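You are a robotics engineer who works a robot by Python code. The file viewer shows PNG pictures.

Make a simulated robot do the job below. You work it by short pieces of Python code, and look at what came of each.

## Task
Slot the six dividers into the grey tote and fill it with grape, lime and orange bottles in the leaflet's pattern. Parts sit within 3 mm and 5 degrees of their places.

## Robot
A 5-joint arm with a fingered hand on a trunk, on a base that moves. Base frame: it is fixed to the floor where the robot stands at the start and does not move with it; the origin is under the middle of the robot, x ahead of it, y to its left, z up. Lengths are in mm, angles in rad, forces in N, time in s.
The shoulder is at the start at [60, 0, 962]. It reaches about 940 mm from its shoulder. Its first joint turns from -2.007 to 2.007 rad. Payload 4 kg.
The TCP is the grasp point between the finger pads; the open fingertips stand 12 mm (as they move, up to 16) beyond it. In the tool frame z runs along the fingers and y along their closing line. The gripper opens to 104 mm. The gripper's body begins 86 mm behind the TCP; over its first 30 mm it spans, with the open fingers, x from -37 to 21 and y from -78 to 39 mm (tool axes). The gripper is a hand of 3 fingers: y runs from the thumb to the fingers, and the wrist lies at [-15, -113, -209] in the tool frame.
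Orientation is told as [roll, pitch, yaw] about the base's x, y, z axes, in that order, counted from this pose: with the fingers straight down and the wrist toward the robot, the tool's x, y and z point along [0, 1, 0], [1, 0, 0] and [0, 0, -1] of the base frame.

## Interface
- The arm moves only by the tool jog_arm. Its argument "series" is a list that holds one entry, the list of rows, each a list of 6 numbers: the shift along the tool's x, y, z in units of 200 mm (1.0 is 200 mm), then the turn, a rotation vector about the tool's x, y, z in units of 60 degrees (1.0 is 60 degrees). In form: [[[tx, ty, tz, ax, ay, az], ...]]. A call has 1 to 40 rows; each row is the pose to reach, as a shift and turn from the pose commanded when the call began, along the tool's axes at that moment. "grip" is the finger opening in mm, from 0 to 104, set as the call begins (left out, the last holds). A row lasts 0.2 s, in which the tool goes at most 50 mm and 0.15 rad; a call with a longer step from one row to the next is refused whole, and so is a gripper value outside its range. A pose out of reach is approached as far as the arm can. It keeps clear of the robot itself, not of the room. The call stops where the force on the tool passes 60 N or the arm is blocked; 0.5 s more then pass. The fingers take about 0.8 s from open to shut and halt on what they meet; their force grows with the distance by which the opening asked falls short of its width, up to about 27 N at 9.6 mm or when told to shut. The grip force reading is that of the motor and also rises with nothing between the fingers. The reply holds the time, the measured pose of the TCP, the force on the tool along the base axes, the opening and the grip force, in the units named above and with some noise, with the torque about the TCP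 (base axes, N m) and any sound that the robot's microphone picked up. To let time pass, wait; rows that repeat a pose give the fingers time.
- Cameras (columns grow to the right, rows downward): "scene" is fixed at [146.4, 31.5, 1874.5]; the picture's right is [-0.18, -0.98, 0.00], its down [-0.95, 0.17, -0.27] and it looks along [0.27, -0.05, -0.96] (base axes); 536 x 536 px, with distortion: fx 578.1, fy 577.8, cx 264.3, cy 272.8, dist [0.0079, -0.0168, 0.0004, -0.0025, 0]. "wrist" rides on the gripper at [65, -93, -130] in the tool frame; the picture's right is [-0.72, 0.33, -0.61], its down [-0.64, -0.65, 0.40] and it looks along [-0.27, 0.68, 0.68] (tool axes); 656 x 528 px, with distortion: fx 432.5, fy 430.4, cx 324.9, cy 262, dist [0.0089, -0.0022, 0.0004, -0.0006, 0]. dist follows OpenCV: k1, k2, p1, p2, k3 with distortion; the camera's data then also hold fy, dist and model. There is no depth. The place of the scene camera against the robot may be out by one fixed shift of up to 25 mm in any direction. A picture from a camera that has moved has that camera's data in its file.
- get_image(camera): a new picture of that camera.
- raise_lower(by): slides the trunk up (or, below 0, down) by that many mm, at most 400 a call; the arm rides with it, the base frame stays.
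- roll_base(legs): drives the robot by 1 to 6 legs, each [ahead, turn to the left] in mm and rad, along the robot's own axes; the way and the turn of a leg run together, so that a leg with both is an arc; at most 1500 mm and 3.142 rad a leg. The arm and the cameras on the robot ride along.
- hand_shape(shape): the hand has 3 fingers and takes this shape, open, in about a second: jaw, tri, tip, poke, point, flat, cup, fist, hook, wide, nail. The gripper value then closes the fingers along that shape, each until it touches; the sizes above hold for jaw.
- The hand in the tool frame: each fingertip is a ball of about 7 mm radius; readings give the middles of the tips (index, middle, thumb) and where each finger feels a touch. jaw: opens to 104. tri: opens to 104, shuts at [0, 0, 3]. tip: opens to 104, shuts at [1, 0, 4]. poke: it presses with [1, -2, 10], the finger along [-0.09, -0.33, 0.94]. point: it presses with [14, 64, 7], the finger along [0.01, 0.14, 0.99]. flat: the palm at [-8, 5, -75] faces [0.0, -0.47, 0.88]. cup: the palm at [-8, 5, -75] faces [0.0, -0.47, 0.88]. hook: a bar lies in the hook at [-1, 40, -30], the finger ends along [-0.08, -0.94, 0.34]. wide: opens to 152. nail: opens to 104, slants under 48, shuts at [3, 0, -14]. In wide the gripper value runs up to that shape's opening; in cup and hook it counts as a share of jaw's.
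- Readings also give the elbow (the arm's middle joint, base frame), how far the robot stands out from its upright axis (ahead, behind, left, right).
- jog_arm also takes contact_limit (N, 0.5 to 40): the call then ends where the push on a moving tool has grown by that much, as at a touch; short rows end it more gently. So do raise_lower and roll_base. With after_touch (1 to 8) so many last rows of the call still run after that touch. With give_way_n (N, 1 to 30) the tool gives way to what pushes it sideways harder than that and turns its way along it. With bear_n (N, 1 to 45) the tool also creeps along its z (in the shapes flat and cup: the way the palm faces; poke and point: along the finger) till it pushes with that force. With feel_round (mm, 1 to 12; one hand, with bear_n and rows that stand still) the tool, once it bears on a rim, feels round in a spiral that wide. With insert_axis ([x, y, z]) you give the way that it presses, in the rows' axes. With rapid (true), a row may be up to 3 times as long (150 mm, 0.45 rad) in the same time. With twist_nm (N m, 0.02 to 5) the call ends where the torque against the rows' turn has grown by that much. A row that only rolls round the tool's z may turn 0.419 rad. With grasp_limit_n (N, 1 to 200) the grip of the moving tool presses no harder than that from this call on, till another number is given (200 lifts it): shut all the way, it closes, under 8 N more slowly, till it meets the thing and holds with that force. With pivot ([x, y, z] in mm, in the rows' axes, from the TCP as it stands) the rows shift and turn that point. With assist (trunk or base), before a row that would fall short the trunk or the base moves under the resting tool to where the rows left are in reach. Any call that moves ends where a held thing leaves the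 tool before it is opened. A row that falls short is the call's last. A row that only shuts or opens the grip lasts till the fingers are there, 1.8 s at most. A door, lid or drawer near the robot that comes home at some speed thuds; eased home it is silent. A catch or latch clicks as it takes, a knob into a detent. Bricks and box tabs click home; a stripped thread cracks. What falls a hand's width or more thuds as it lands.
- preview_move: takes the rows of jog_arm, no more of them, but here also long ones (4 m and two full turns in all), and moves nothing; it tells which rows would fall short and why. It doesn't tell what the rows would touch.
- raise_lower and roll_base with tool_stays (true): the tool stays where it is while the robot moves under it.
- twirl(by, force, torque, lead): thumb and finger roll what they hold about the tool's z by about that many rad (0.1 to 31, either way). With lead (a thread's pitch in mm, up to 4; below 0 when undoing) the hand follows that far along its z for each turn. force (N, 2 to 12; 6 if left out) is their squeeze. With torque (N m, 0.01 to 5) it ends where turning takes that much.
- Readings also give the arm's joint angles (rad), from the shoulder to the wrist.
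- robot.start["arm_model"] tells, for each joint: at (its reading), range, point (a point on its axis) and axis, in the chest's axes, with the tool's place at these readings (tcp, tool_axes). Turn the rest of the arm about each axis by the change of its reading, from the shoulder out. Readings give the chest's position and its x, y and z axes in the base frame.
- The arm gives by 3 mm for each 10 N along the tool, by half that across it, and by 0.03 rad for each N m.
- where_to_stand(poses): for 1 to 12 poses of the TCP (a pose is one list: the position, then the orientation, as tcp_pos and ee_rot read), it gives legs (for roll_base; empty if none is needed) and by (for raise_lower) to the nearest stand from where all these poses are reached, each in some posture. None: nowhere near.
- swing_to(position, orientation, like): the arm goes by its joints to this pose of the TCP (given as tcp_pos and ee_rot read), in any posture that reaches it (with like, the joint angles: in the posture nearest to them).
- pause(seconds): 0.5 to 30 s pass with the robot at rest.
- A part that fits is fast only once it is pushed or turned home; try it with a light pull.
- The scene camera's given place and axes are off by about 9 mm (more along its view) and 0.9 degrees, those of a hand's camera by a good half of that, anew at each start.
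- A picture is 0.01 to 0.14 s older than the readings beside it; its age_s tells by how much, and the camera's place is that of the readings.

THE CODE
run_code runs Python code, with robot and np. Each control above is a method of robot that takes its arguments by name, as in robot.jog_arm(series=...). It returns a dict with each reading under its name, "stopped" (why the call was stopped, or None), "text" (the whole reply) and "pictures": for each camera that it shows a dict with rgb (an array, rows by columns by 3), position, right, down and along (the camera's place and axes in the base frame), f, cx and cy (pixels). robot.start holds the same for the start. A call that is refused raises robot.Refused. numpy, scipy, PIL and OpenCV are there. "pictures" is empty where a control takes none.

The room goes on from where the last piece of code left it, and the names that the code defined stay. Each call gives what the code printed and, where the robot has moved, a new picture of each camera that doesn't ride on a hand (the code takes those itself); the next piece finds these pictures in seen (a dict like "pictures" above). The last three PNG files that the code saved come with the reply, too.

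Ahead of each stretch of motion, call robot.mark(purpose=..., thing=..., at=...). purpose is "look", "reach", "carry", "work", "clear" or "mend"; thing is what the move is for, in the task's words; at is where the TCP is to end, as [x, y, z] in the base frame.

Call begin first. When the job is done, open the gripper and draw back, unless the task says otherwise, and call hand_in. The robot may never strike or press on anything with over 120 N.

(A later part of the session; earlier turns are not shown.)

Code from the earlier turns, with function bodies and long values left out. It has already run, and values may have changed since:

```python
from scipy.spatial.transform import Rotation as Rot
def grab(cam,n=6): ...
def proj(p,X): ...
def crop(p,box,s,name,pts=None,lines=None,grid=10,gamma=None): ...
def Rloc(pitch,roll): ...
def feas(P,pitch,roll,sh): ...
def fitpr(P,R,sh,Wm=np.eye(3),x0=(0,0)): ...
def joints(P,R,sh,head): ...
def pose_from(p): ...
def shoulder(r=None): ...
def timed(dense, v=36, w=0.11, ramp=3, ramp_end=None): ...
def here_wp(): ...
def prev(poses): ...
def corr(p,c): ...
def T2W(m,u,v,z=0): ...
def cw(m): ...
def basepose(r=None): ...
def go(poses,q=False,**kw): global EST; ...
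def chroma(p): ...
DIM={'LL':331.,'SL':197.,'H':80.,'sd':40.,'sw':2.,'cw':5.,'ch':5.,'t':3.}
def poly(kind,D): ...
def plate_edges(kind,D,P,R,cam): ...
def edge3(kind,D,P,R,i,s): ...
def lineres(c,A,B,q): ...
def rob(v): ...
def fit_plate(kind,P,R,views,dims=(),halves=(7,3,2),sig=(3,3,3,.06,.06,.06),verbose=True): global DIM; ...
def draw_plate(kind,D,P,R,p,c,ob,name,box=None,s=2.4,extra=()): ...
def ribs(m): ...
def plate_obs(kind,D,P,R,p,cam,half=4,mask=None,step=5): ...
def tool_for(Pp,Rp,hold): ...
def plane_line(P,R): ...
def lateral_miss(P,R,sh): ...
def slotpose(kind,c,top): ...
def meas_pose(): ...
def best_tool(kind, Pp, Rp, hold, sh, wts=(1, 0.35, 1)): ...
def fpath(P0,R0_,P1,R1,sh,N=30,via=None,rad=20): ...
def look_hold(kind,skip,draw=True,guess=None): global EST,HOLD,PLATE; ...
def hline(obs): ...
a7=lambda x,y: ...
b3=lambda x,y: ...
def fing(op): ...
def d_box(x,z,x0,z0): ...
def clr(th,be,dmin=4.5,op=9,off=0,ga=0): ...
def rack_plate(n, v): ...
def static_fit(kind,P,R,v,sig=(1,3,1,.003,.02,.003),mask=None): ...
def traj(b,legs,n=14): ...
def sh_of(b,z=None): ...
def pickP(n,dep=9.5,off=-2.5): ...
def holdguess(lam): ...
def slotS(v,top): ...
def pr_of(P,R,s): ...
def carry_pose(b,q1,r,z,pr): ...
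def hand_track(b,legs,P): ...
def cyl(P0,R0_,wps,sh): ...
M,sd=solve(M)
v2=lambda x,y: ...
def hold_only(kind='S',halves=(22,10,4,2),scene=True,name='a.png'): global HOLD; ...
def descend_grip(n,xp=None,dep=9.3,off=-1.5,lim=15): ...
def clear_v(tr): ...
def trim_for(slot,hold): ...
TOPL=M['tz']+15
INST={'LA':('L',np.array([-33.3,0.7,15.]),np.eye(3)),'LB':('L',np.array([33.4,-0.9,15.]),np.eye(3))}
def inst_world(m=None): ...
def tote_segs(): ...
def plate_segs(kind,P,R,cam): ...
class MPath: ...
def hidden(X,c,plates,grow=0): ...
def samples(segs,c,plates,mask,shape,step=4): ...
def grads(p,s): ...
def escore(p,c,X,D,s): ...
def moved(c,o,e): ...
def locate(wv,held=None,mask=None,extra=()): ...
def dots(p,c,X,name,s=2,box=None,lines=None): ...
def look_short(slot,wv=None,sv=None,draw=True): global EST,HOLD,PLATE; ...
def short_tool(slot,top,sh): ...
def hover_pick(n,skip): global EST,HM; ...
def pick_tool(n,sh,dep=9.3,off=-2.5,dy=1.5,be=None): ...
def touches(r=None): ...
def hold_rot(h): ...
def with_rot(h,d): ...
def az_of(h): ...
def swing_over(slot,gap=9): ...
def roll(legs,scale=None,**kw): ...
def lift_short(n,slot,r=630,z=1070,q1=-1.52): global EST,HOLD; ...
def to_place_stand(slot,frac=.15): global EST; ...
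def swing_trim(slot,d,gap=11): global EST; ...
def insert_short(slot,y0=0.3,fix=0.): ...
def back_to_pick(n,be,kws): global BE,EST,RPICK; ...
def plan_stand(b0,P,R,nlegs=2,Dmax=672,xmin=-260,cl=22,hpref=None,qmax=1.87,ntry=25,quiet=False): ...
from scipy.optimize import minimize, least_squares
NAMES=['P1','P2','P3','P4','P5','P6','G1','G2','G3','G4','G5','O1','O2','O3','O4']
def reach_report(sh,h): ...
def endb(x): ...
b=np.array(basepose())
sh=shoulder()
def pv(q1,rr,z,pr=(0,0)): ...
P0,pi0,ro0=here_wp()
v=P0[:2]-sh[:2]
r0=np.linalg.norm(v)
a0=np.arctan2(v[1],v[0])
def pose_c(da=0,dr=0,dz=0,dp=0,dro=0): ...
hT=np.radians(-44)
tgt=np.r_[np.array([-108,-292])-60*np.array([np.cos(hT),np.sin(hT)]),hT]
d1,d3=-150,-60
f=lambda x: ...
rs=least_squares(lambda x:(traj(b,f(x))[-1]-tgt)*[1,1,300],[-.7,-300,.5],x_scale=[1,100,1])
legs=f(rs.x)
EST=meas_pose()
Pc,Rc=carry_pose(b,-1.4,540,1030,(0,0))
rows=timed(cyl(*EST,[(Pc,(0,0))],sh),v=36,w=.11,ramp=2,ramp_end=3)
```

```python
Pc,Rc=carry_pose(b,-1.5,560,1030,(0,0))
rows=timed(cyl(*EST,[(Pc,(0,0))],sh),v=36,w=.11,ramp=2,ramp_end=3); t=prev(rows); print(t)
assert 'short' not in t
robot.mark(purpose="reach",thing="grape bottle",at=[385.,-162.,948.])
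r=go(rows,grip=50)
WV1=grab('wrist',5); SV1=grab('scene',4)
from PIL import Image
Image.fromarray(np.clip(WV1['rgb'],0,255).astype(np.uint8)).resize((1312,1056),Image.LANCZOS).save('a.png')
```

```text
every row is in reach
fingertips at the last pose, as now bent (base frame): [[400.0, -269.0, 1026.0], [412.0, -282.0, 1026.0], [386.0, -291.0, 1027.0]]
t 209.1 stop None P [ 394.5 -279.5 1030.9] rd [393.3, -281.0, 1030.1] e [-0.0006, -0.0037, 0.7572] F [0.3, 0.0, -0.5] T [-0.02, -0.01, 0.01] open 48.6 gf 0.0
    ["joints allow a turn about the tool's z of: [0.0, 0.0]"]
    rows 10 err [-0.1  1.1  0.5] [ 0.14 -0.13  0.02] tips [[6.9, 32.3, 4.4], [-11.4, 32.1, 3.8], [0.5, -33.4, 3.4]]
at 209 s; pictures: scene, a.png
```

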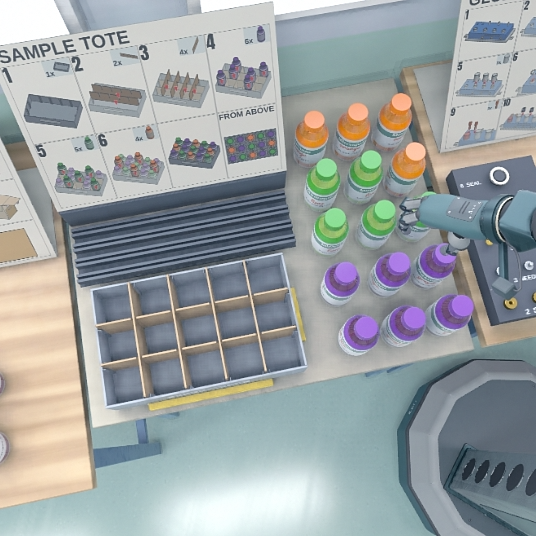

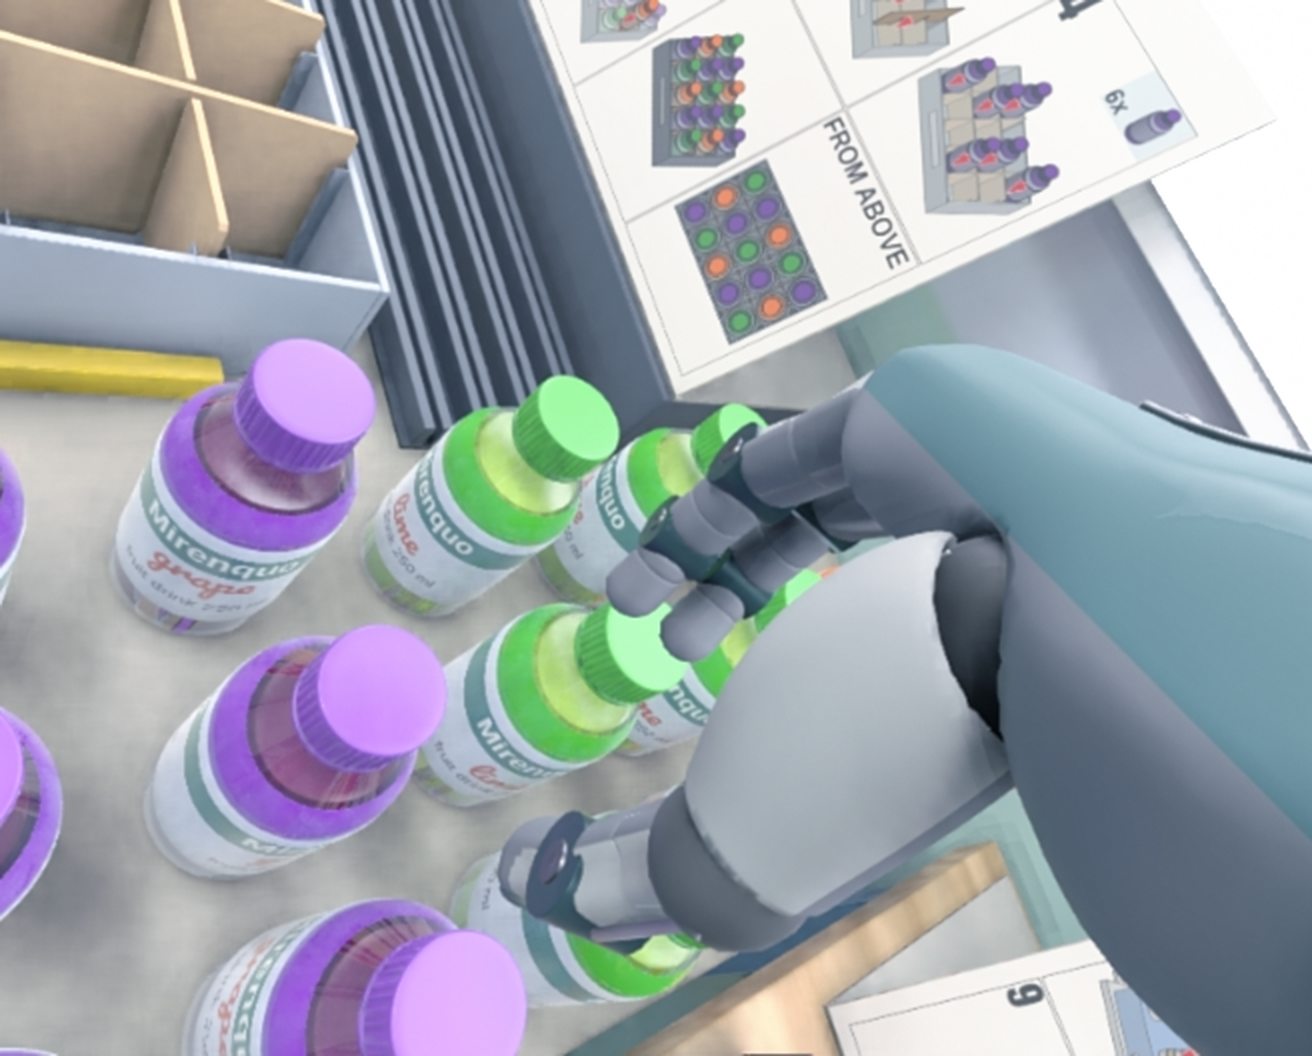

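```python
c1=corr(WV1,cw(M))
def circ(x,y,z,r,n=73): 
    t=np.linspace(0,2*np.pi,n); return np.c_[x+r*np.cos(t),y+r*np.sin(t),np.full(n,z)]
Ls=[]
for n in ['P1','P2','G3']:
    x,y=M[n+'x'],M[n+'y']
    Ls+= [proj(c1,circ(x,y,955.6,17.67)),proj(c1,circ(x,y,941,17.67)),proj(c1,circ(x,y,822,29)),proj(c1,circ(x,y,905,29))]
crop(WV1,(40,155,330,450),4.5,'a.png',lines=Ls,grid=20)
crop(WV1,(40,155,330,450),4.5,'b.png',grid=20);
```

```text
at 209 s; pictures: a.png, b.png
```

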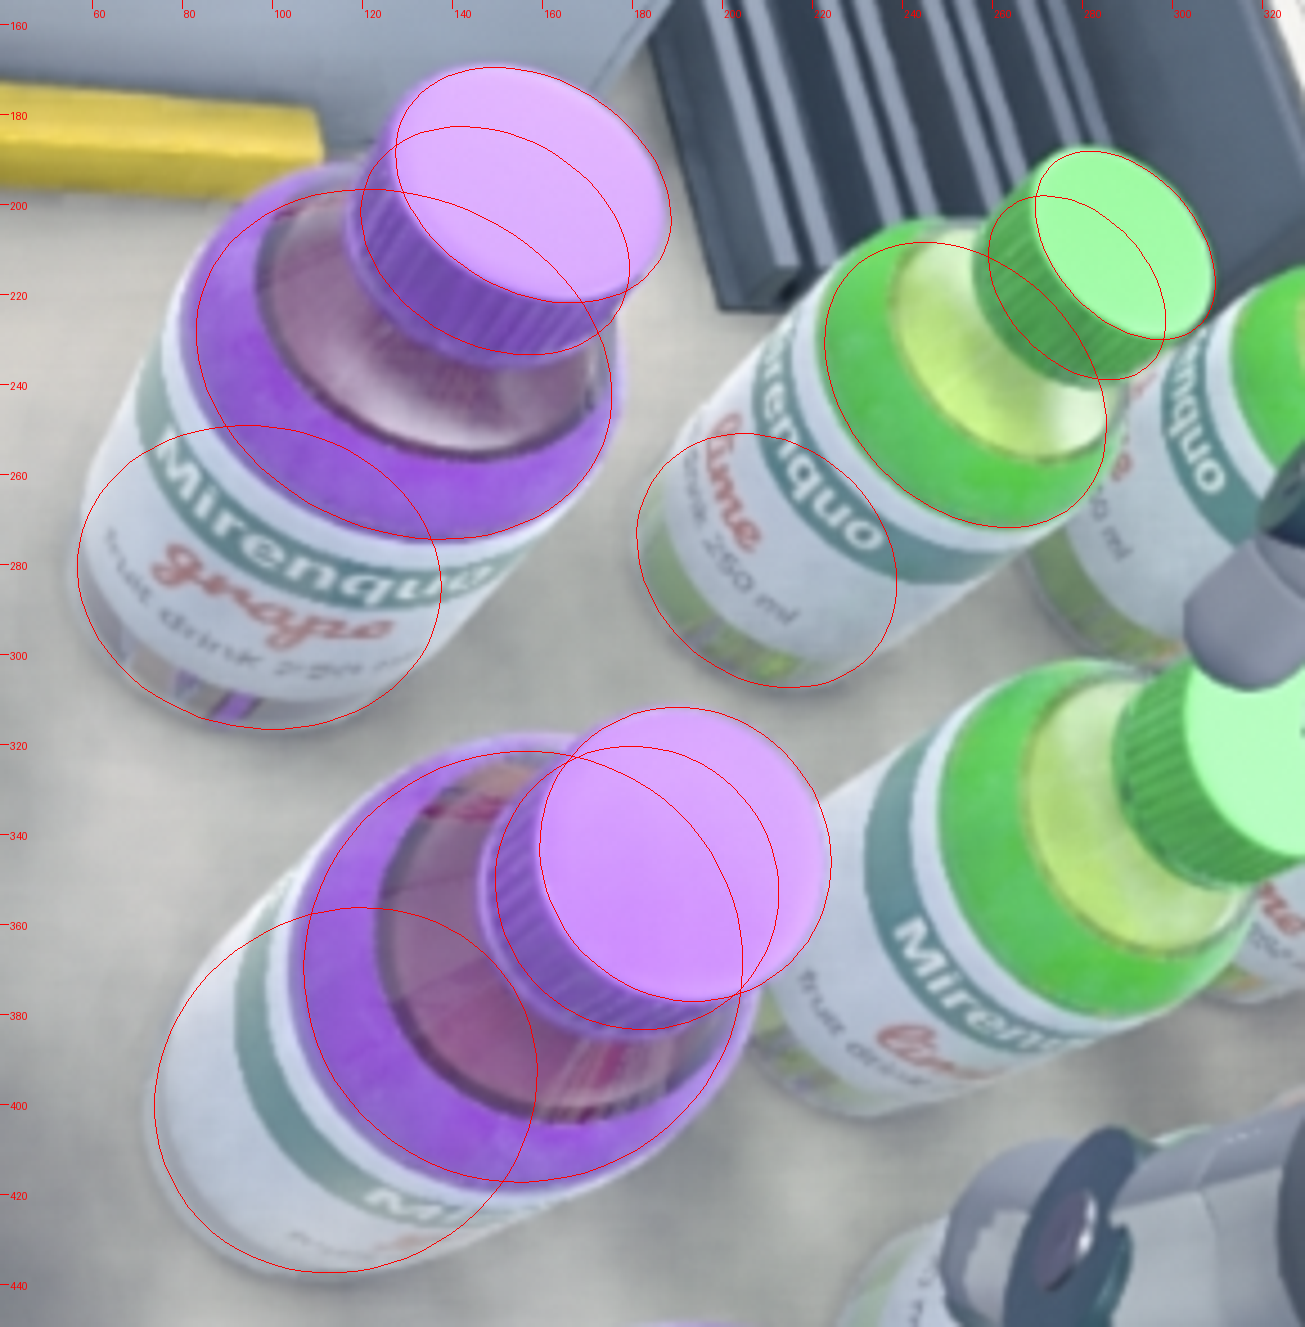

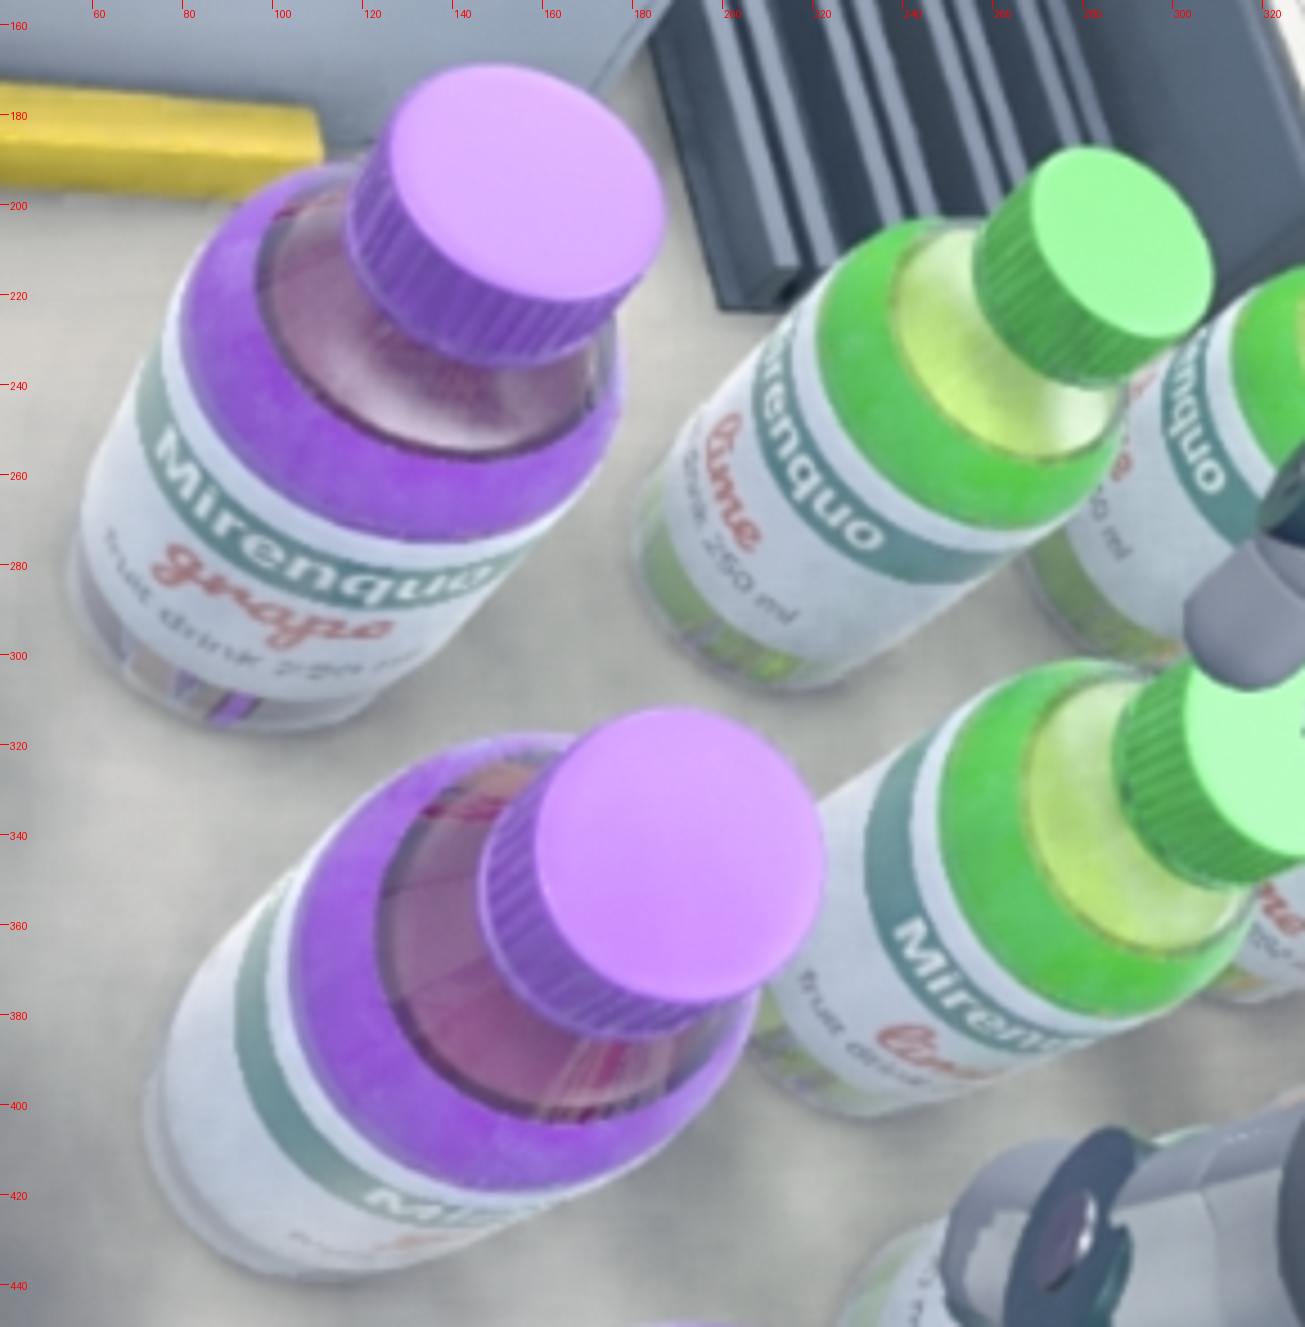

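```python
BM=dict(rc=17.7,hc=-16.5,rcb=18.,rb=30.,h1=-49.,h2=-56.,h3=-71.,h4=-117.,h5=-132.,r5=29.5)
def bottle_feats(Pt,Rb,c,B=None,step=.13):
    """Pt: cap top centre, Rb: axes (z up). returns points X, tangents D, ids"""
    B=B or BM; cl=Rb.T@(c['position']-Pt); a0=np.arctan2(cl[1],cl[0]); dh=np.hypot(cl[0],cl[1]); X=[];D=[];I=[]
    def ring(r,h,half,i,n):
        t=a0+np.linspace(-half,half,n); X.append(np.c_[r*np.cos(t),r*np.sin(t),np.full(n,h)]); D.append(np.c_[-np.sin(t),np.cos(t),0*t]); I.extend([i]*n)
    hb=np.arccos(min(30/dh,1))
    ring(B['rc'],0,np.pi*39/40,0,40); ring(B['rcb'],B['hc'],np.arccos(18/dh)*.95,1,18)
    ring(B['rb'],B['h1'],hb*.92,2,26); ring(B['rb'],B['h2'],hb*.8,3,18); ring(B['rb'],B['h3'],hb*.8,4,18); ring(B['rb'],B['h4'],hb*.85,5,18); ring(B['r5'],B['h5'],hb*.95,6,18)
    for s in(1,-1):
        t=a0+s*np.arccos(min(B['rb']/dh,1)); h=np.linspace(-54,-114,14); X.append(np.c_[np.full(14,B['rb']*np.cos(t)),np.full(14,B['rb']*np.sin(t)),h]); D.append(np.tile([0,0,1.],(14,1))); I.extend([7]*14)
    return np.concatenate(X)@Rb.T+Pt,np.concatenate(D)@Rb.T,np.array(I)
# scan ring heights one by one
pos={n:np.array([M[n+'x'],M[n+'y'],M['cz']]) for n in ['P1','P2','G3']}
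def sc_b(pos,B,s,ids=None):
    t=0
    for n,p in pos.items():
        X,D,I=bottle_feats(p,np.eye(3),c1,B); e=escore(WV1,c1,X,D,s); t+=e[np.isin(I,ids)].sum() if ids is not None else e.sum()
    return t
for n in pos:
    rr=minimize(lambda x:-sc_b({n:pos[n]+[x[0],x[1],0]},BM,1.,[0]),[0,0],method='Nelder-Mead',options=dict(initial_simplex=[[0,0],[1,0],[0,1]])); print(n,rr.x); pos[n]=pos[n]+[*rr.x,0]
hs=np.arange(-140,-40,1.)
s=[sc_b(pos,{**BM,'h2':h},.8,[3]) for h in hs]
print([(h,round(v)) for h,v in zip(hs,s)])
```

```text
P1 [-0.65  0.3 ]
P2 [-0.72  0.15]
G3 [-0.57  0.63]
[(np.float64(-140.0), 36), (np.float64(-139.0), 37), (np.float64(-138.0), 38), (np.float64(-137.0), 39), (np.float64(-136.0), 41), (np.float64(-135.0), 43), (np.float64(-134.0), 43), (np.float64(-133.0), 44), (np.float64(-132.0), 45), (np.float64(-131.0), 43), (np.float64(-130.0), 41), (np.float64(-129.0), 41), (np.float64(-128.0), 43), (np.float64(-127.0), 44), (np.float64(-126.0), 42), (np.float64(-125.0), 40), (np.float64(-124.0), 37), (np.float64(-123.0), 34), (np.float64(-122.0), 32), (np.float64(-121.0), 37), (np.float64(-120.0), 45), (np.float64(-119.0), 55), (np.float64(-118.0), 63), (np.float64(-117.0), 67), (np.float64(-116.0), 67), (np.float64(-115.0), 60), (np.float64(-114.0), 50), (np.float64(-113.0), 39), (np.float64(-112.0), 29), (np.float64(-111.0), 24), (np.float64(-110.0), 22), (np.float64(-109.0), 22), (np.float64(-108.0), 26), (np.float64(-107.0), 33), (np.float64(-106.0), 37), (np.float64(-105.0), 36), (np.float64(-104.0), 31), (np.float64(-103.0), 24), (np.float64(-102.0), 32), (np.float64(-101.0), 38), (np.float64(-100.0), 38), (np.float64(-99.0), 34), (np.float64(-98.0), 30), (np.float64(-97.0), 30), (np.float64(-96.0), 29), (np.float64(-95.0), 28), (np.float64(-94.0), 24),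 (np.float64(-93.0), 24), (np.float64(-92.0), 25), (np.float64(-91.0), 27), (np.float64(-90.0), 30), (np.float64(-89.0), 34), (np.float64(-88.0), 36), (np.float64(-87.0), 35), (np.float64(-86.0), 29), (np.float64(-85.0), 29), (np.float64(-84.0), 31), (np.float64(-83.0), 35), (np.float64(-82.0), 43), (np.float64(-81.0), 52), (np.float64(-80.0), 59), (np.float64(-79.0), 66), (np.float64(-78.0), 80), (np.float64(-77.0), 92), (np.float64(-76.0), 94), (np.float64(-75.0), 84), (np.float64(-74.0), 63), (np.float64(-73.0), 41), (np.float64(-72.0), 45), (np.float64(-71.0), 48), (np.float64(-70.0), 44), (np.float64(-69.0), 36), (np.float64(-68.0), 34), (np.float64(-67.0), 38), (np.float64(-66.0), 45), (np.float64(-65.0), 55), (np.float64(-64.0), 69), (np.float64(-63.0), 75), (np.float64(-62.0), 70), (np.float64(-61.0), 82), (np.float64(-60.0), 94), (np.float64(-59.0), 89), (np.float64(-58.0), 73), (np.float64(-57.0), 51), (np.float64(-56.0), 38), (np.float64(-55.0), 42), (np.float64(-54.0), 55), (np.float64(-53.0), 81), (np.float64(-52.0), 102), (np.float64(-51.0), 110), (np.float64(-50.0), 104), (np.float64(-49.0), 85), (np.float64(-48.0), 62), (np.float64(-47.0), 52), (np.float64(-46.0), 45), (np.float64(-45.0), 38), (np.float64(-44.0), 32), (np.float64(-43.0), 29), (np.float64(-42.0), 26), (np.float64(-41.0), 23)]
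at 209 s; pictures: none, as the robot has not moved
```

```python
BM.update(h1=-51.,h2=-59.7,h3=-76.4,h4=-116.5,h5=-132.)
keys=['rc','hc','rcb','rb','h1','h2','h3','h4','h5']; names=list(pos)
def unpack(x):
    B={**BM,**{k:BM[k]+x[i] for i,k in enumerate(keys)}}; B['r5']=B['rb']-.3
    return {n:pos[n]+[x[len(keys)+2*i],x[len(keys)+2*i+1],0] for i,n in enumerate(names)},B
x=np.zeros(len(keys)+6)
for s in (1.2,.8):
    rr=minimize(lambda x:-sc_b(*unpack(x),s),x,method='BFGS',options=dict(eps=.02,maxiter=60)); x=rr.x
pos,BM=unpack(x); print({k:round(v,2) for k,v in BM.items()},pos)
X=np.concatenate([bottle_feats(p,np.eye(3),c1)[0] for p in pos.values()])
dots(WV1,c1,X,'a.png',s=4,box=(40,155,330,450))
# finger outline grid: planes x=6.9 (index), x=-11.4 (middle), x=0.5 (thumb)
Pw,Rw=pose_from(WV1); Ls=[]
for xx,ys in [(6.9,range(20,81,10)),(0.5,range(-70,-19,10))]:
    for y in ys: Ls.append(proj(c1,Pw+np.array([[xx,y,z] for z in np.linspace(-50,10,7)])@Rw.T))
    for z in range(-50,11,10): Ls.append(proj(c1,Pw+np.array([[xx,y,z] for y in ys])@Rw.T))
tips=np.array(r['fingertips'])
crop(WV1,(230,170,470,500),4,'b.png',lines=Ls,pts=proj(c1,Pw+tips@Rw.T),grid=20);
```

```text
{'rc': np.float64(17.62), 'hc': np.float64(-18.65), 'rcb': np.float64(17.92), 'rb': np.float64(30.97), 'h1': np.float64(-48.73), 'h2': np.float64(-57.66), 'h3': np.float64(-74.07), 'h4': np.float64(-114.1), 'h5': np.float64(-128.53), 'r5': np.float64(30.67)} {'P1': array([ 383.77, -159.8 ,  955.6 ]), 'P2': array([ 383.17, -250.76,  955.6 ]), 'G3': array([ 480.26, -163.83,  955.6 ])}
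at 209 s; pictures: a.png, b.png
```

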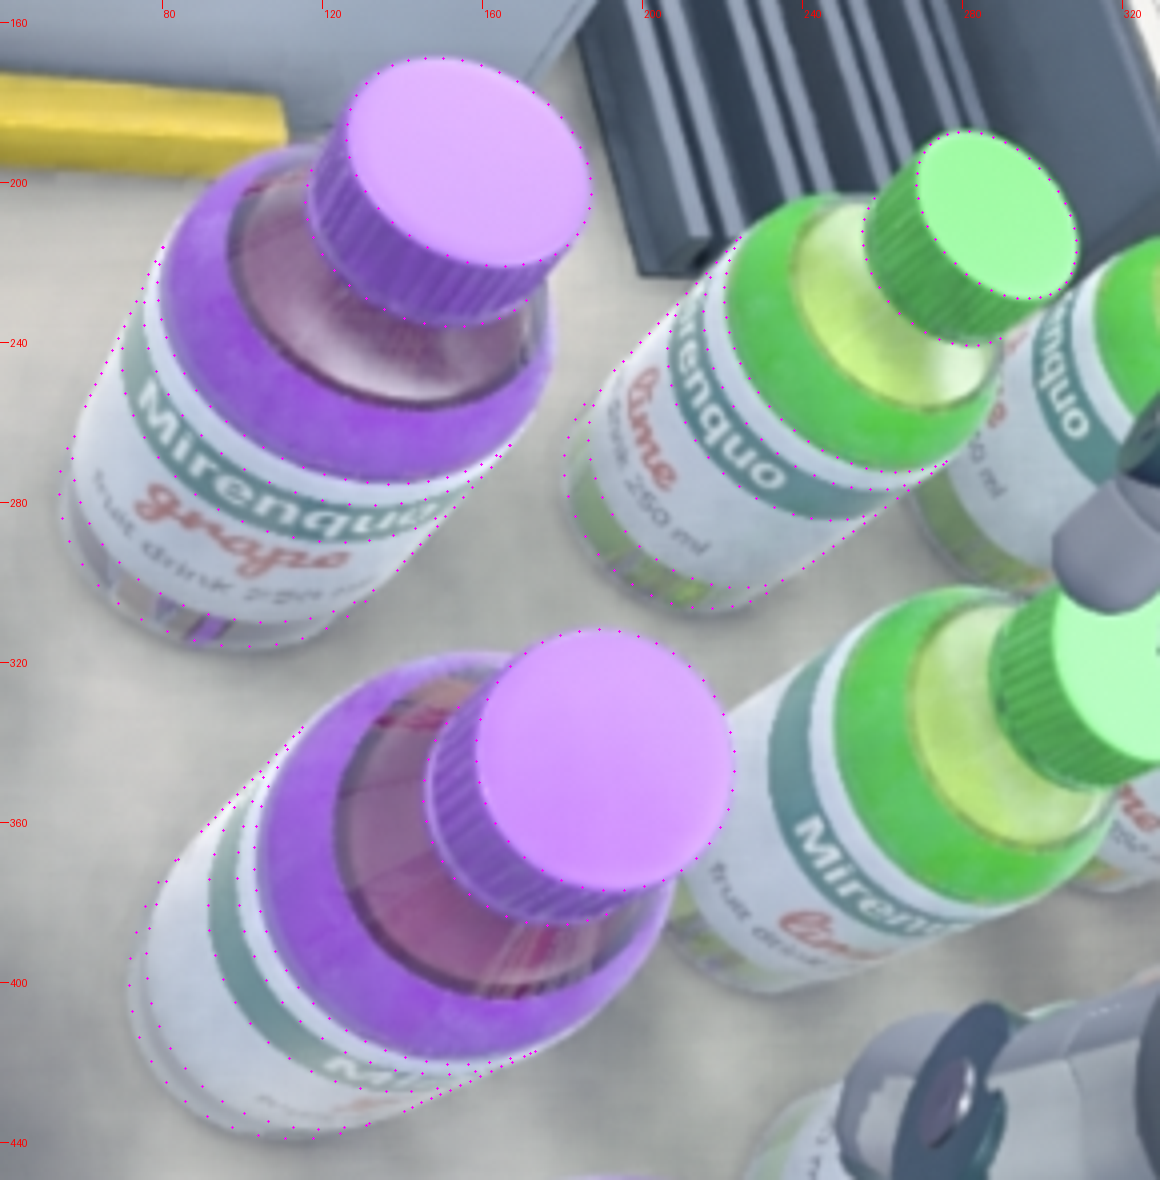

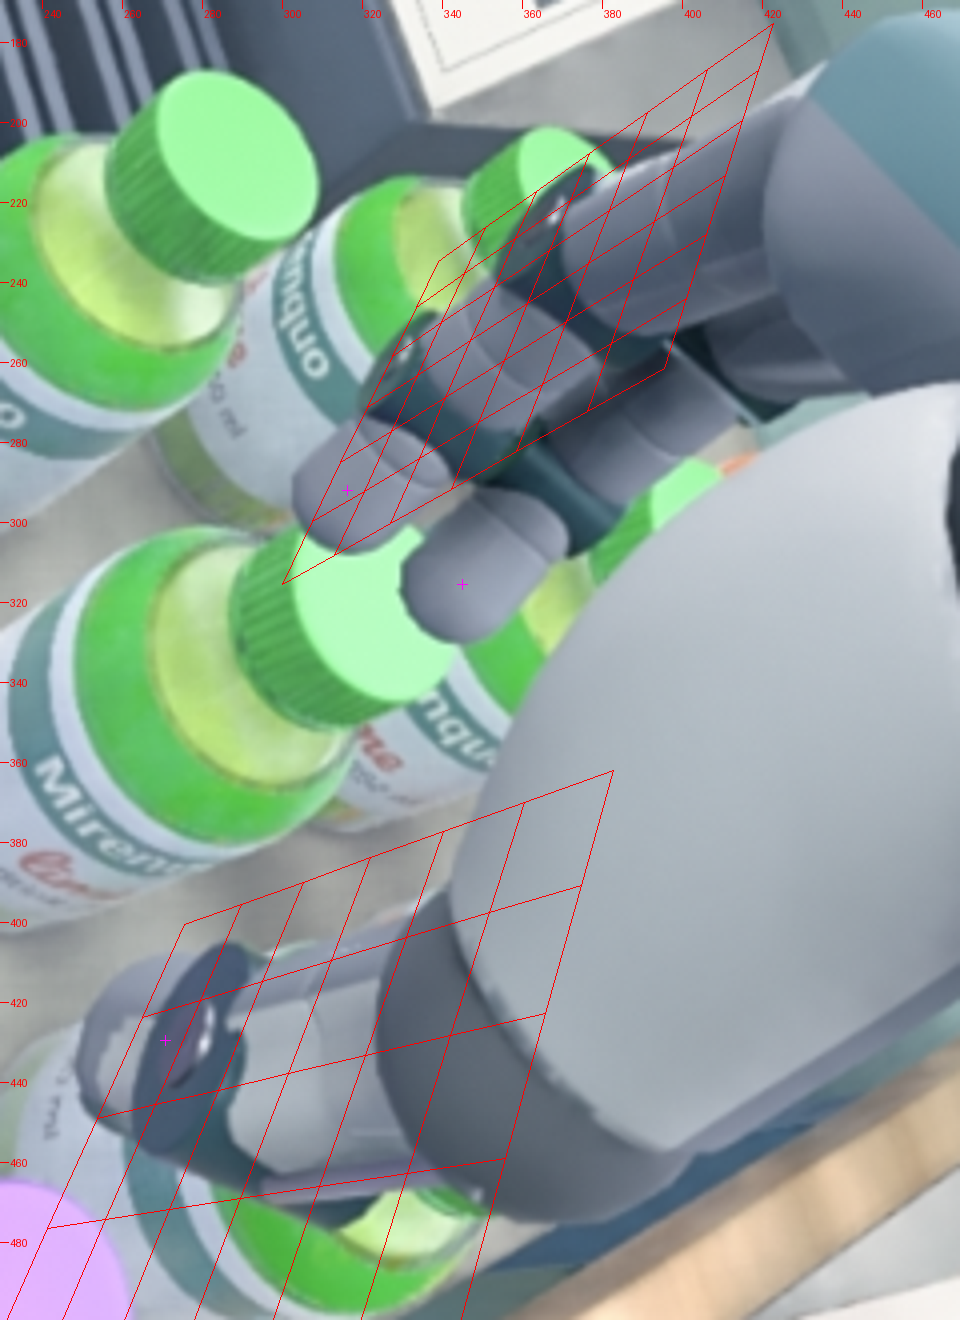

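```python
b=np.array(basepose()); d1,d3=-150,-60; f=lambda x:[[d1,x[0]],[x[1],0],[d3,x[2]]]
rs=least_squares(lambda x:(traj(b,f(x))[-1]-tgt)*[1,1,300],[-.7,-300,.5],x_scale=[1,100,1]); legs=[[float(a),float(t)] for a,t in f(rs.x)]; print(legs,clear_v(traj(b,legs)).min())
roll(legs); EST=meas_pose(); sh=shoulder(); b=np.array(basepose()); print(sh,b,np.degrees(b[2])); reach_report(sh,b[2])
WV2=grab('wrist',5); Image.fromarray(WV2['rgb']).resize((1312,1056),Image.LANCZOS).save('a.png')
```

```text
[[-150.0, -0.7515054218118931], [-201.2155424536641, 0.0], [-60.0, 0.7272278246155977]] 17.07757690725624
t 214.7 stop None P [ 300.8   92.2 1030.3] rd [301.2, 92.0, 1029.8] e [0.0001, -0.002, 0.7315] F [-0.4, -0.4, -0.5] T [0.02, -0.01, -0.02] open 48.6 gf 0.0
   base [-149.8, -250.3, -0.7708] [-153.2, -250.2, -0.771] [286.0, 286.0, 626.0, 326.0] shoulder [-106.8 -292.1 1161.2]
[-106.76 -292.1  1161.19] [-149.8  -250.3    -0.77] -44.16134790085606
P4 [{'D': 300.0, 'q1': -1.032, 'q2': 0.294, 'q4': 2.469, 'q6': -0.268}, {'D': 334.0, 'q1': -1.032, 'q2': -0.109, 'q4': 2.358, 'q6': 0.247}]
P5 [{'D': 284.0, 'q1': -0.837, 'q2': 0.266, 'q4': 2.52, 'q6': -0.291}, {'D': 320.0, 'q1': -0.837, 'q2': -0.157, 'q4': 2.405, 'q6': 0.248}]
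P6 [{'D': 288.0, 'q1': -0.632, 'q2': 0.273, 'q4': 2.508, 'q6': -0.286}, {'D': 323.0, 'q1': -0.632, 'q2': -0.146, 'q4': 2.394, 'q6': 0.247}]
O1 [{'D': 671.0, 'q1': -0.907, 'q2': 1.18, 'q4': 0.77, 'q6': 0.545}, {'D': 687.0, 'q1': -0.907, 'q2': 1.065, 'q4': 0.564, 'q6': 0.866}]
O3 [{'D': 667.0, 'q1': -0.7, 'q2': 1.156, 'q4': 0.817, 'q6': 0.522}, {'D': 683.0, 'q1': -0.7, 'q2': 1.029, 'q4': 0.632, 'q6': 0.834}]
G1 [{'D': 577.0, 'q1': -0.926, 'q2': 0.853, 'q4': 1.409, 'q6': 0.234}, {'D': 596.0, 'q1': -0.926, 'q2': 0.649, 'q4': 1.31, 'q6': 0.536}]
(-67, -134) [{'D': 356.0, 'q1': -1.318, 'q2': 0.383, 'q4': 2.286, 'q6': -0.173}, {'D': 386.0, 'q1': -1.318, 'q2': 0.049, 'q4': 2.186, 'q6': 0.261}]
(67, -134) [{'D': 473.0, 'q1': -1.199, 'q2': 0.607, 'q4': 1.867, 'q6': 0.021}, {'D': 496.0, 'q1': -1.199, 'q2': 0.355, 'q4': 1.777, 'q6': 0.363}]
(-67, 134) [{'D': 542.0, 'q1': -1.676, 'q2': 0.758, 'q4': 1.577, 'q6': 0.16}, {'D': 562.0, 'q1': -1.676, 'q2': 0.544, 'q4': 1.484, 'q6': 0.468}]
(67, 134) [{'D': 631.0, 'q1': -1.534, 'q2': 1.004, 'q4': 1.102, 'q6': 0.39}, {'D': 648.0, 'q1': -1.534, 'q2': 0.839, 'q4': 0.979, 'q6': 0.677}]
at 215 s; pictures: scene, a.png
```

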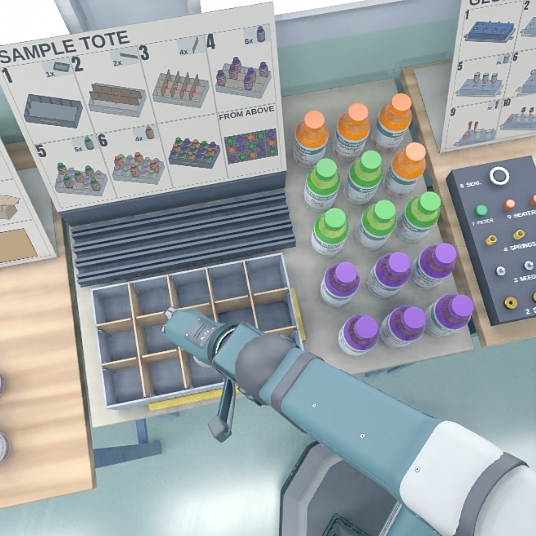

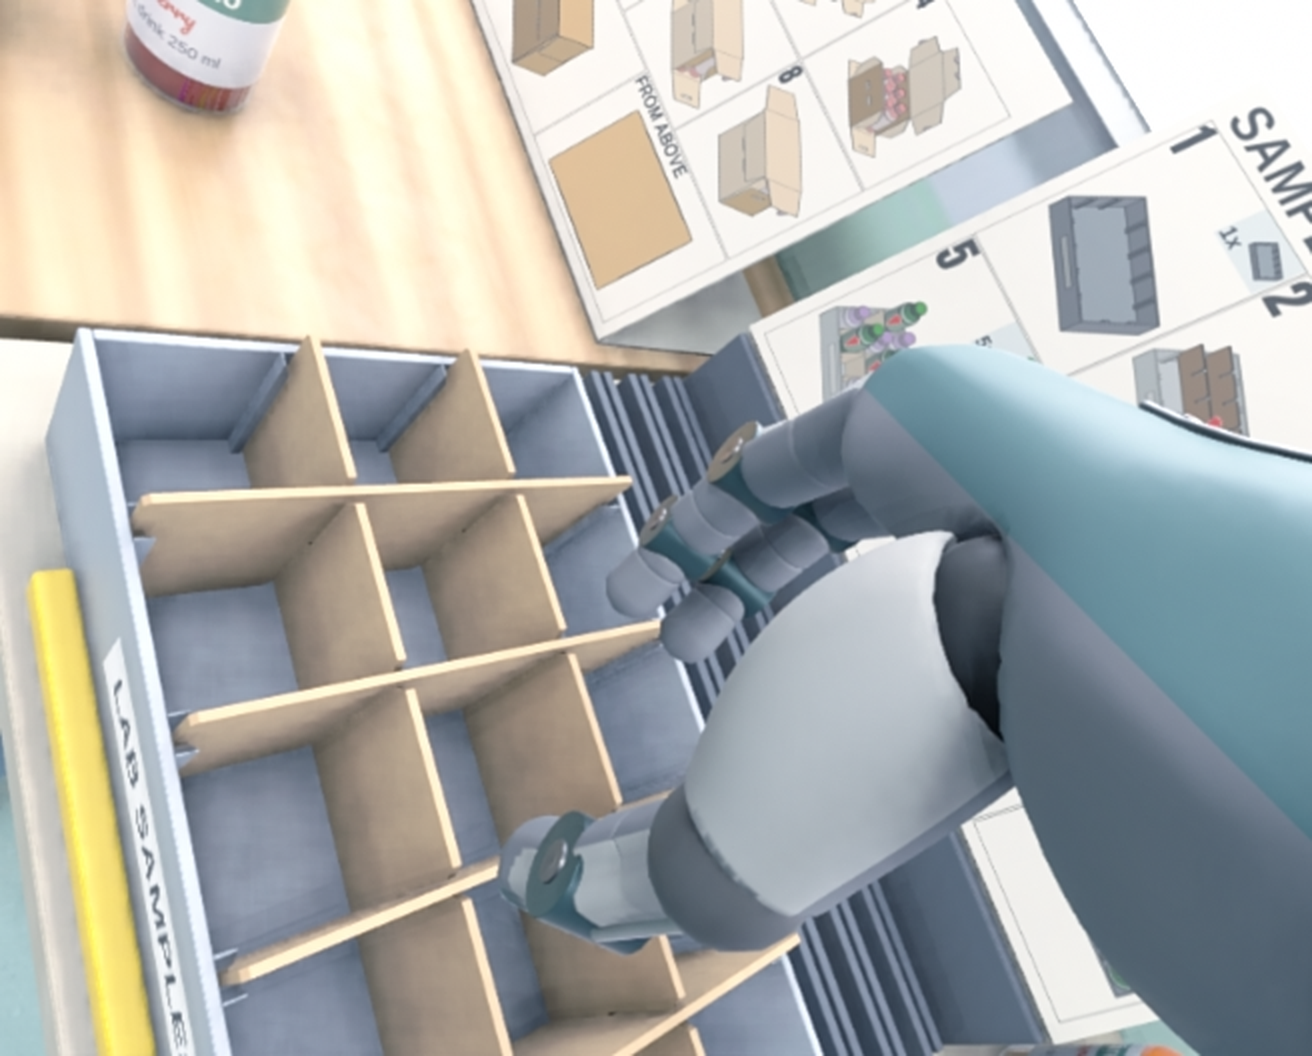

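```python
import cv2
def mkmask(poly,dil):
    m=np.zeros((528,656),np.uint8); cv2.fillPoly(m,[np.round(np.array(poly)/2).astype(np.int32)],1); return cv2.dilate(m,cv2.getStructuringElement(cv2.MORPH_ELLIPSE,(2*dil+1,2*dil+1)))
POLY50=[(1312,455),(1140,400),(980,345),(900,345),(860,385),(760,420),(720,425),(700,475),(645,510),(635,550),(605,580),(610,610),(655,622),(665,655),(700,665),(735,650),(690,760),(680,790),(590,815),(560,810),(510,830),(495,870),(505,905),(560,935),(630,958),(680,938),(720,952),(770,950),(810,915),(1010,785),(1060,920),(1210,1056),(1312,1056)]
HM50=mkmask(POLY50,4)
print(INST); print(DIM)
c2,EST,X=locate(WV2,None,HM50); dots(WV2,c2,X,'a.png',s=3,box=(0,140,420,528))
```

```text
{'LA': ('L', array([-33.3,   0.7,  15. ]), array([[1., 0., 0.],
       [0., 1., 0.],
       [0., 0., 1.]])), 'LB': ('L', array([33.4, -0.9, 15. ]), array([[1., 0., 0.],
       [0., 1., 0.],
       [0., 0., 1.]])), 'SA': ('S', array([ -0.2, 101.2,  15. ]), array([[ 0., -1.,  0.],
       [ 1.,  0.,  0.],
       [ 0.,  0.,  1.]])), 'SB': ('S', array([ 0. , 34.3, 15. ]), array([[ 0., -1.,  0.],
       [ 1.,  0.,  0.],
       [ 0.,  0.,  1.]])), 'SC': ('S', array([  0., -33.,  15.]), array([[ 0., -1.,  0.],
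       [ 1.,  0.,  0.],
       [ 0.,  0.,  1.]])), 'SD': ('S', array([   0., -100.,   15.]), array([[ 0., -1.,  0.],
       [ 1.,  0.,  0.],
       [ 0.,  0.,  1.]]))}
{'LL': 329.0, 'SL': 195.0, 'H': 85.0, 'sd': 42.7, 'sw': 2.25, 'cw': 5.2, 'ch': 6.0, 't': 3.0}
  locate [ 0.16  0.61 -0.51 -1.24 -1.76 -1.15] n 1286 score 1.72 -> 1.76
at 215 s; pictures: a.png
```

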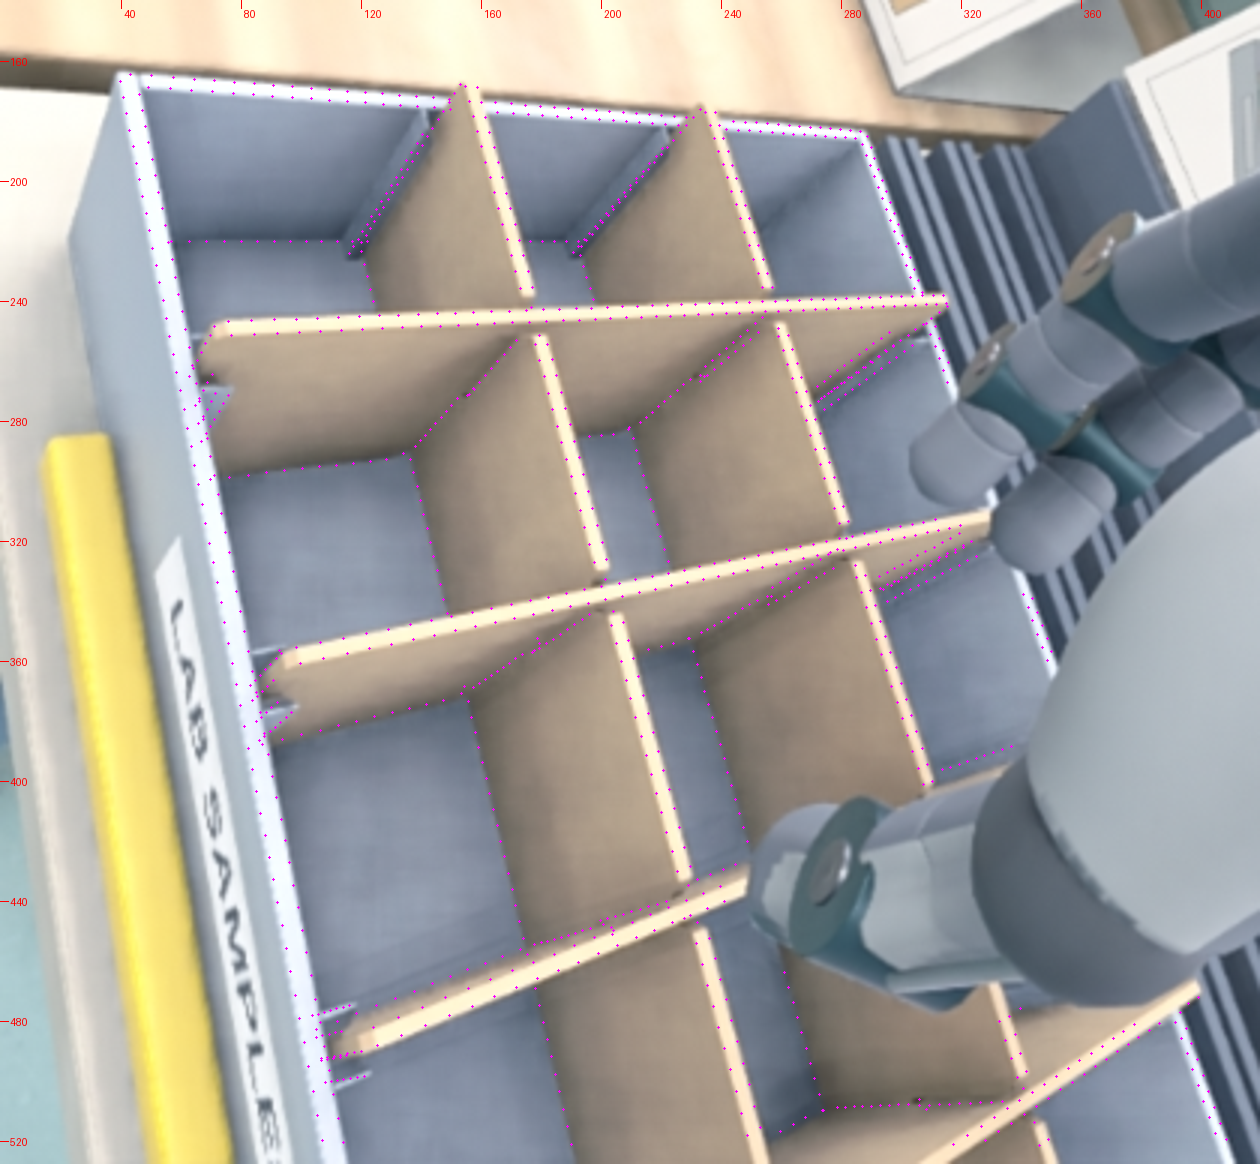

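```python
SH=np.mean([shoulder() for _ in range(5)],0); HB_H=134.
STAND={n:np.array([M[n+'x']-.4,M[n+'y']+.2,M['cz']]) for n in NAMES}   # cap-top centres of bottles on the table
PLACED={}
PROF=np.array([(31,-134),(31,-100),(31,-70),(31,-49),(29.5,-42),(26,-35),(21,-28),(18,-19),(18,-9),(18,0),(9,0),(0,0)],float)
def cellW(u,v):
    uu=u+np.sign(u)*.2; vv=v+(.6 if abs(v)<100 else .35+np.sign(v)*.25); return T2W(M,uu,vv,0)[:2]
def axes_up(a):
    a=a/np.linalg.norm(a); return Rot.align_vectors([a],[[0,0,1.]])[0].as_matrix()
def grip_model(roll_=0.,depth=7.5):
    from scipy.optimize import brentq
    pi=brentq(lambda p:Rloc(p,roll_)[2,1],-.5,.5); a=Rloc(pi,roll_).T@[0,0,1.]
    return (np.array([-2.3,.2,4.])+a*depth,a)
def pr_for(a):
    return least_squares(lambda x:(Rloc(*x)@a)[:2],[0.,0.]).x
def btool(Pcap,hb,x=None):
    x=pr_for(hb[1]) if x is None else x; P=np.array(Pcap,float)
    for _ in range(4): R=feas(P,*x,SH)[0]; P=Pcap-R@hb[0]
    return P,feas(P,*x,SH)[0],x
def arch(P0,P1,zc,v0,v1,a0,a1,bulge=0.,n=16):
    """rise v0 straight, elliptical corner (a0 wide) to height zc, level run, corner (a1), last v1 straight down"""
    d=P1[:2]-P0[:2]; L=np.linalg.norm(d); e=d/L; k=min(1,L/(a0+a1+1e-9)); a0*=k; a1*=k
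    za=min(P0[2]+v0,zc); zb=min(P1[2]+v1,zc); t=np.linspace(0,np.pi/2,n)
    s=np.r_[np.zeros(n),a0*(1-np.cos(t)),np.linspace(a0,L-a1,n),L-a1+a1*np.sin(t),np.full(n,L)]
    z=np.r_[np.linspace(P0[2],za,n),za+(zc-za)*np.sin(t),np.full(n,zc),zb+(zc-zb)*np.cos(t),np.linspace(zb,P1[2],n)]
    xy=P0[:2]+np.outer(s,e)+np.outer(bulge*np.sin(np.pi*s/L),[-e[1],e[0]])
    return np.c_[xy,z]
def clr_bottle(C,skip):
    """C: cap-top centres of the carried bottle; least gap to everything"""
    zb=C[:,2]-HB_H; o=[]
    for n,p in {**STAND,**PLACED}.items():
        if n==skip: continue
        d=np.linalg.norm(C[:,:2]-p[:2],axis=1)
        o.append(np.hypot(np.maximum(d[:,None]-31-PROF[:,0],0),np.maximum(zb[:,None]-(p[2]+PROF[:,1]),0)).min(1))
    def box(x0,x1,y0,y1,zt):
        dx=np.maximum(np.maximum(x0-C[:,0],C[:,0]-x1),0); dy=np.maximum(np.maximum(y0-C[:,1],C[:,1]-y1),0)
        return np.hypot(np.maximum(np.hypot(dx,dy)-31,0),np.maximum(zb-zt,0))
    o+=[box(251,456,-70.5,269,TOPL),box(474,604,-115,312,885),box(600,800,-115,312,905)-4]
    for z in range(910,1120,10): o.append(box(609+(z-896)*.577,800,-112,312,z)-12)
    return np.min(o,0)
def plan_carry(C0,C1,skip,need=15):
    best=None
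    for zc in np.arange(C1[2]+8,C1[2]+80,6):
        for bulge in(0,30,-30,60):
            for v0 in(15,40,70,95,115):
                for a0 in(25,60,120):
                    for v1,a1 in((3,60),(3,25),(20,40),(35,30),(45,20)):
                        if C0[2]+v0>zc-8 or C1[2]+v1>zc-4: continue
                        C=arch(C0,C1,zc,v0,v1,a0,a1,bulge,n=10); L=np.linalg.norm(np.diff(C,axis=0),axis=1).sum()-.15*min(a0,60)-.1*a1
                        if best is not None and L>=best[0]: continue
                        C=arch(C0,C1,zc,v0,v1,a0,a1,bulge,n=24); g=clr_bottle(C,skip); d1=np.linalg.norm(C[:,:2]-C1[:2],axis=1); d0=np.linalg.norm(C[:,:2]-C0[:2],axis=1)
                        req=np.minimum(need,np.minimum(g[-1]-.5+.5*d1,g[0]-1+.3*d0))
                        if (g>=req).all(): best=(L,(zc,v0,v1,a0,a1,bulge),C)
    return best
def with_R(pts,x0,x1):
    s=np.r_[0,np.cumsum(np.linalg.norm(np.diff(pts[:,:2],axis=0),axis=1))]; s=s/max(s[-1],1e-9)
    return [(p,feas(p,*(x0+(x1-x0)*t),SH)[0]) for p,t in zip(pts,s)]
def reach_rows(n,roll_=0.,first=False):
    global HB
    HB=grip_model(roll_); P1,R1,x1=btool(STAND[n],HB); x0=fitpr(*EST,SH,x0=here_wp()[1:])[0]
    if first: pts=arch(EST[0],P1,EST[0][2],0,22,0.01,110)
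    else: pts=arch(EST[0],P1,max(EST[0][2],P1[2])+46,19,22,45,55)
    return ([] if first else [EST])+timed(with_R(pts,x0,x1),v=40,w=.11,ramp=3,ramp_end=5)
rows=reach_rows('P4',first=True); print([p.round().tolist() for p,_ in rows]); print(prev(rows))
import time; t0=time.time(); bb=plan_carry(STAND['P4'],np.r_[cellW(-67,134),TOPL+6+HB_H],'P4'); print(bb[:2],time.time()-t0)
```

```text
[[300.0, 83.0, 1030.0], [299.0, 64.0, 1030.0], [298.0, 35.0, 1030.0], [296.0, -3.0, 1030.0], [294.0, -41.0, 1030.0], [292.0, -80.0, 1029.0], [290.0, -117.0, 1021.0], [289.0, -146.0, 1008.0], [288.0, -164.0, 990.0], [287.0, -169.0, 971.0], [287.0, -169.0, 959.0], [287.0, -169.0, 952.0]]
every row is in reach
fingertips at the last pose, as now bent (base frame): [[315.0, -155.0, 948.0], [320.0, -171.0, 948.0], [254.0, -178.0, 949.0]]
(np.float64(464.8950113331382), (np.float64(1069.7302143101392), 15, 3, 120, 60, 0)) 1.1784882545471191
at 215 s; pictures: scene
```

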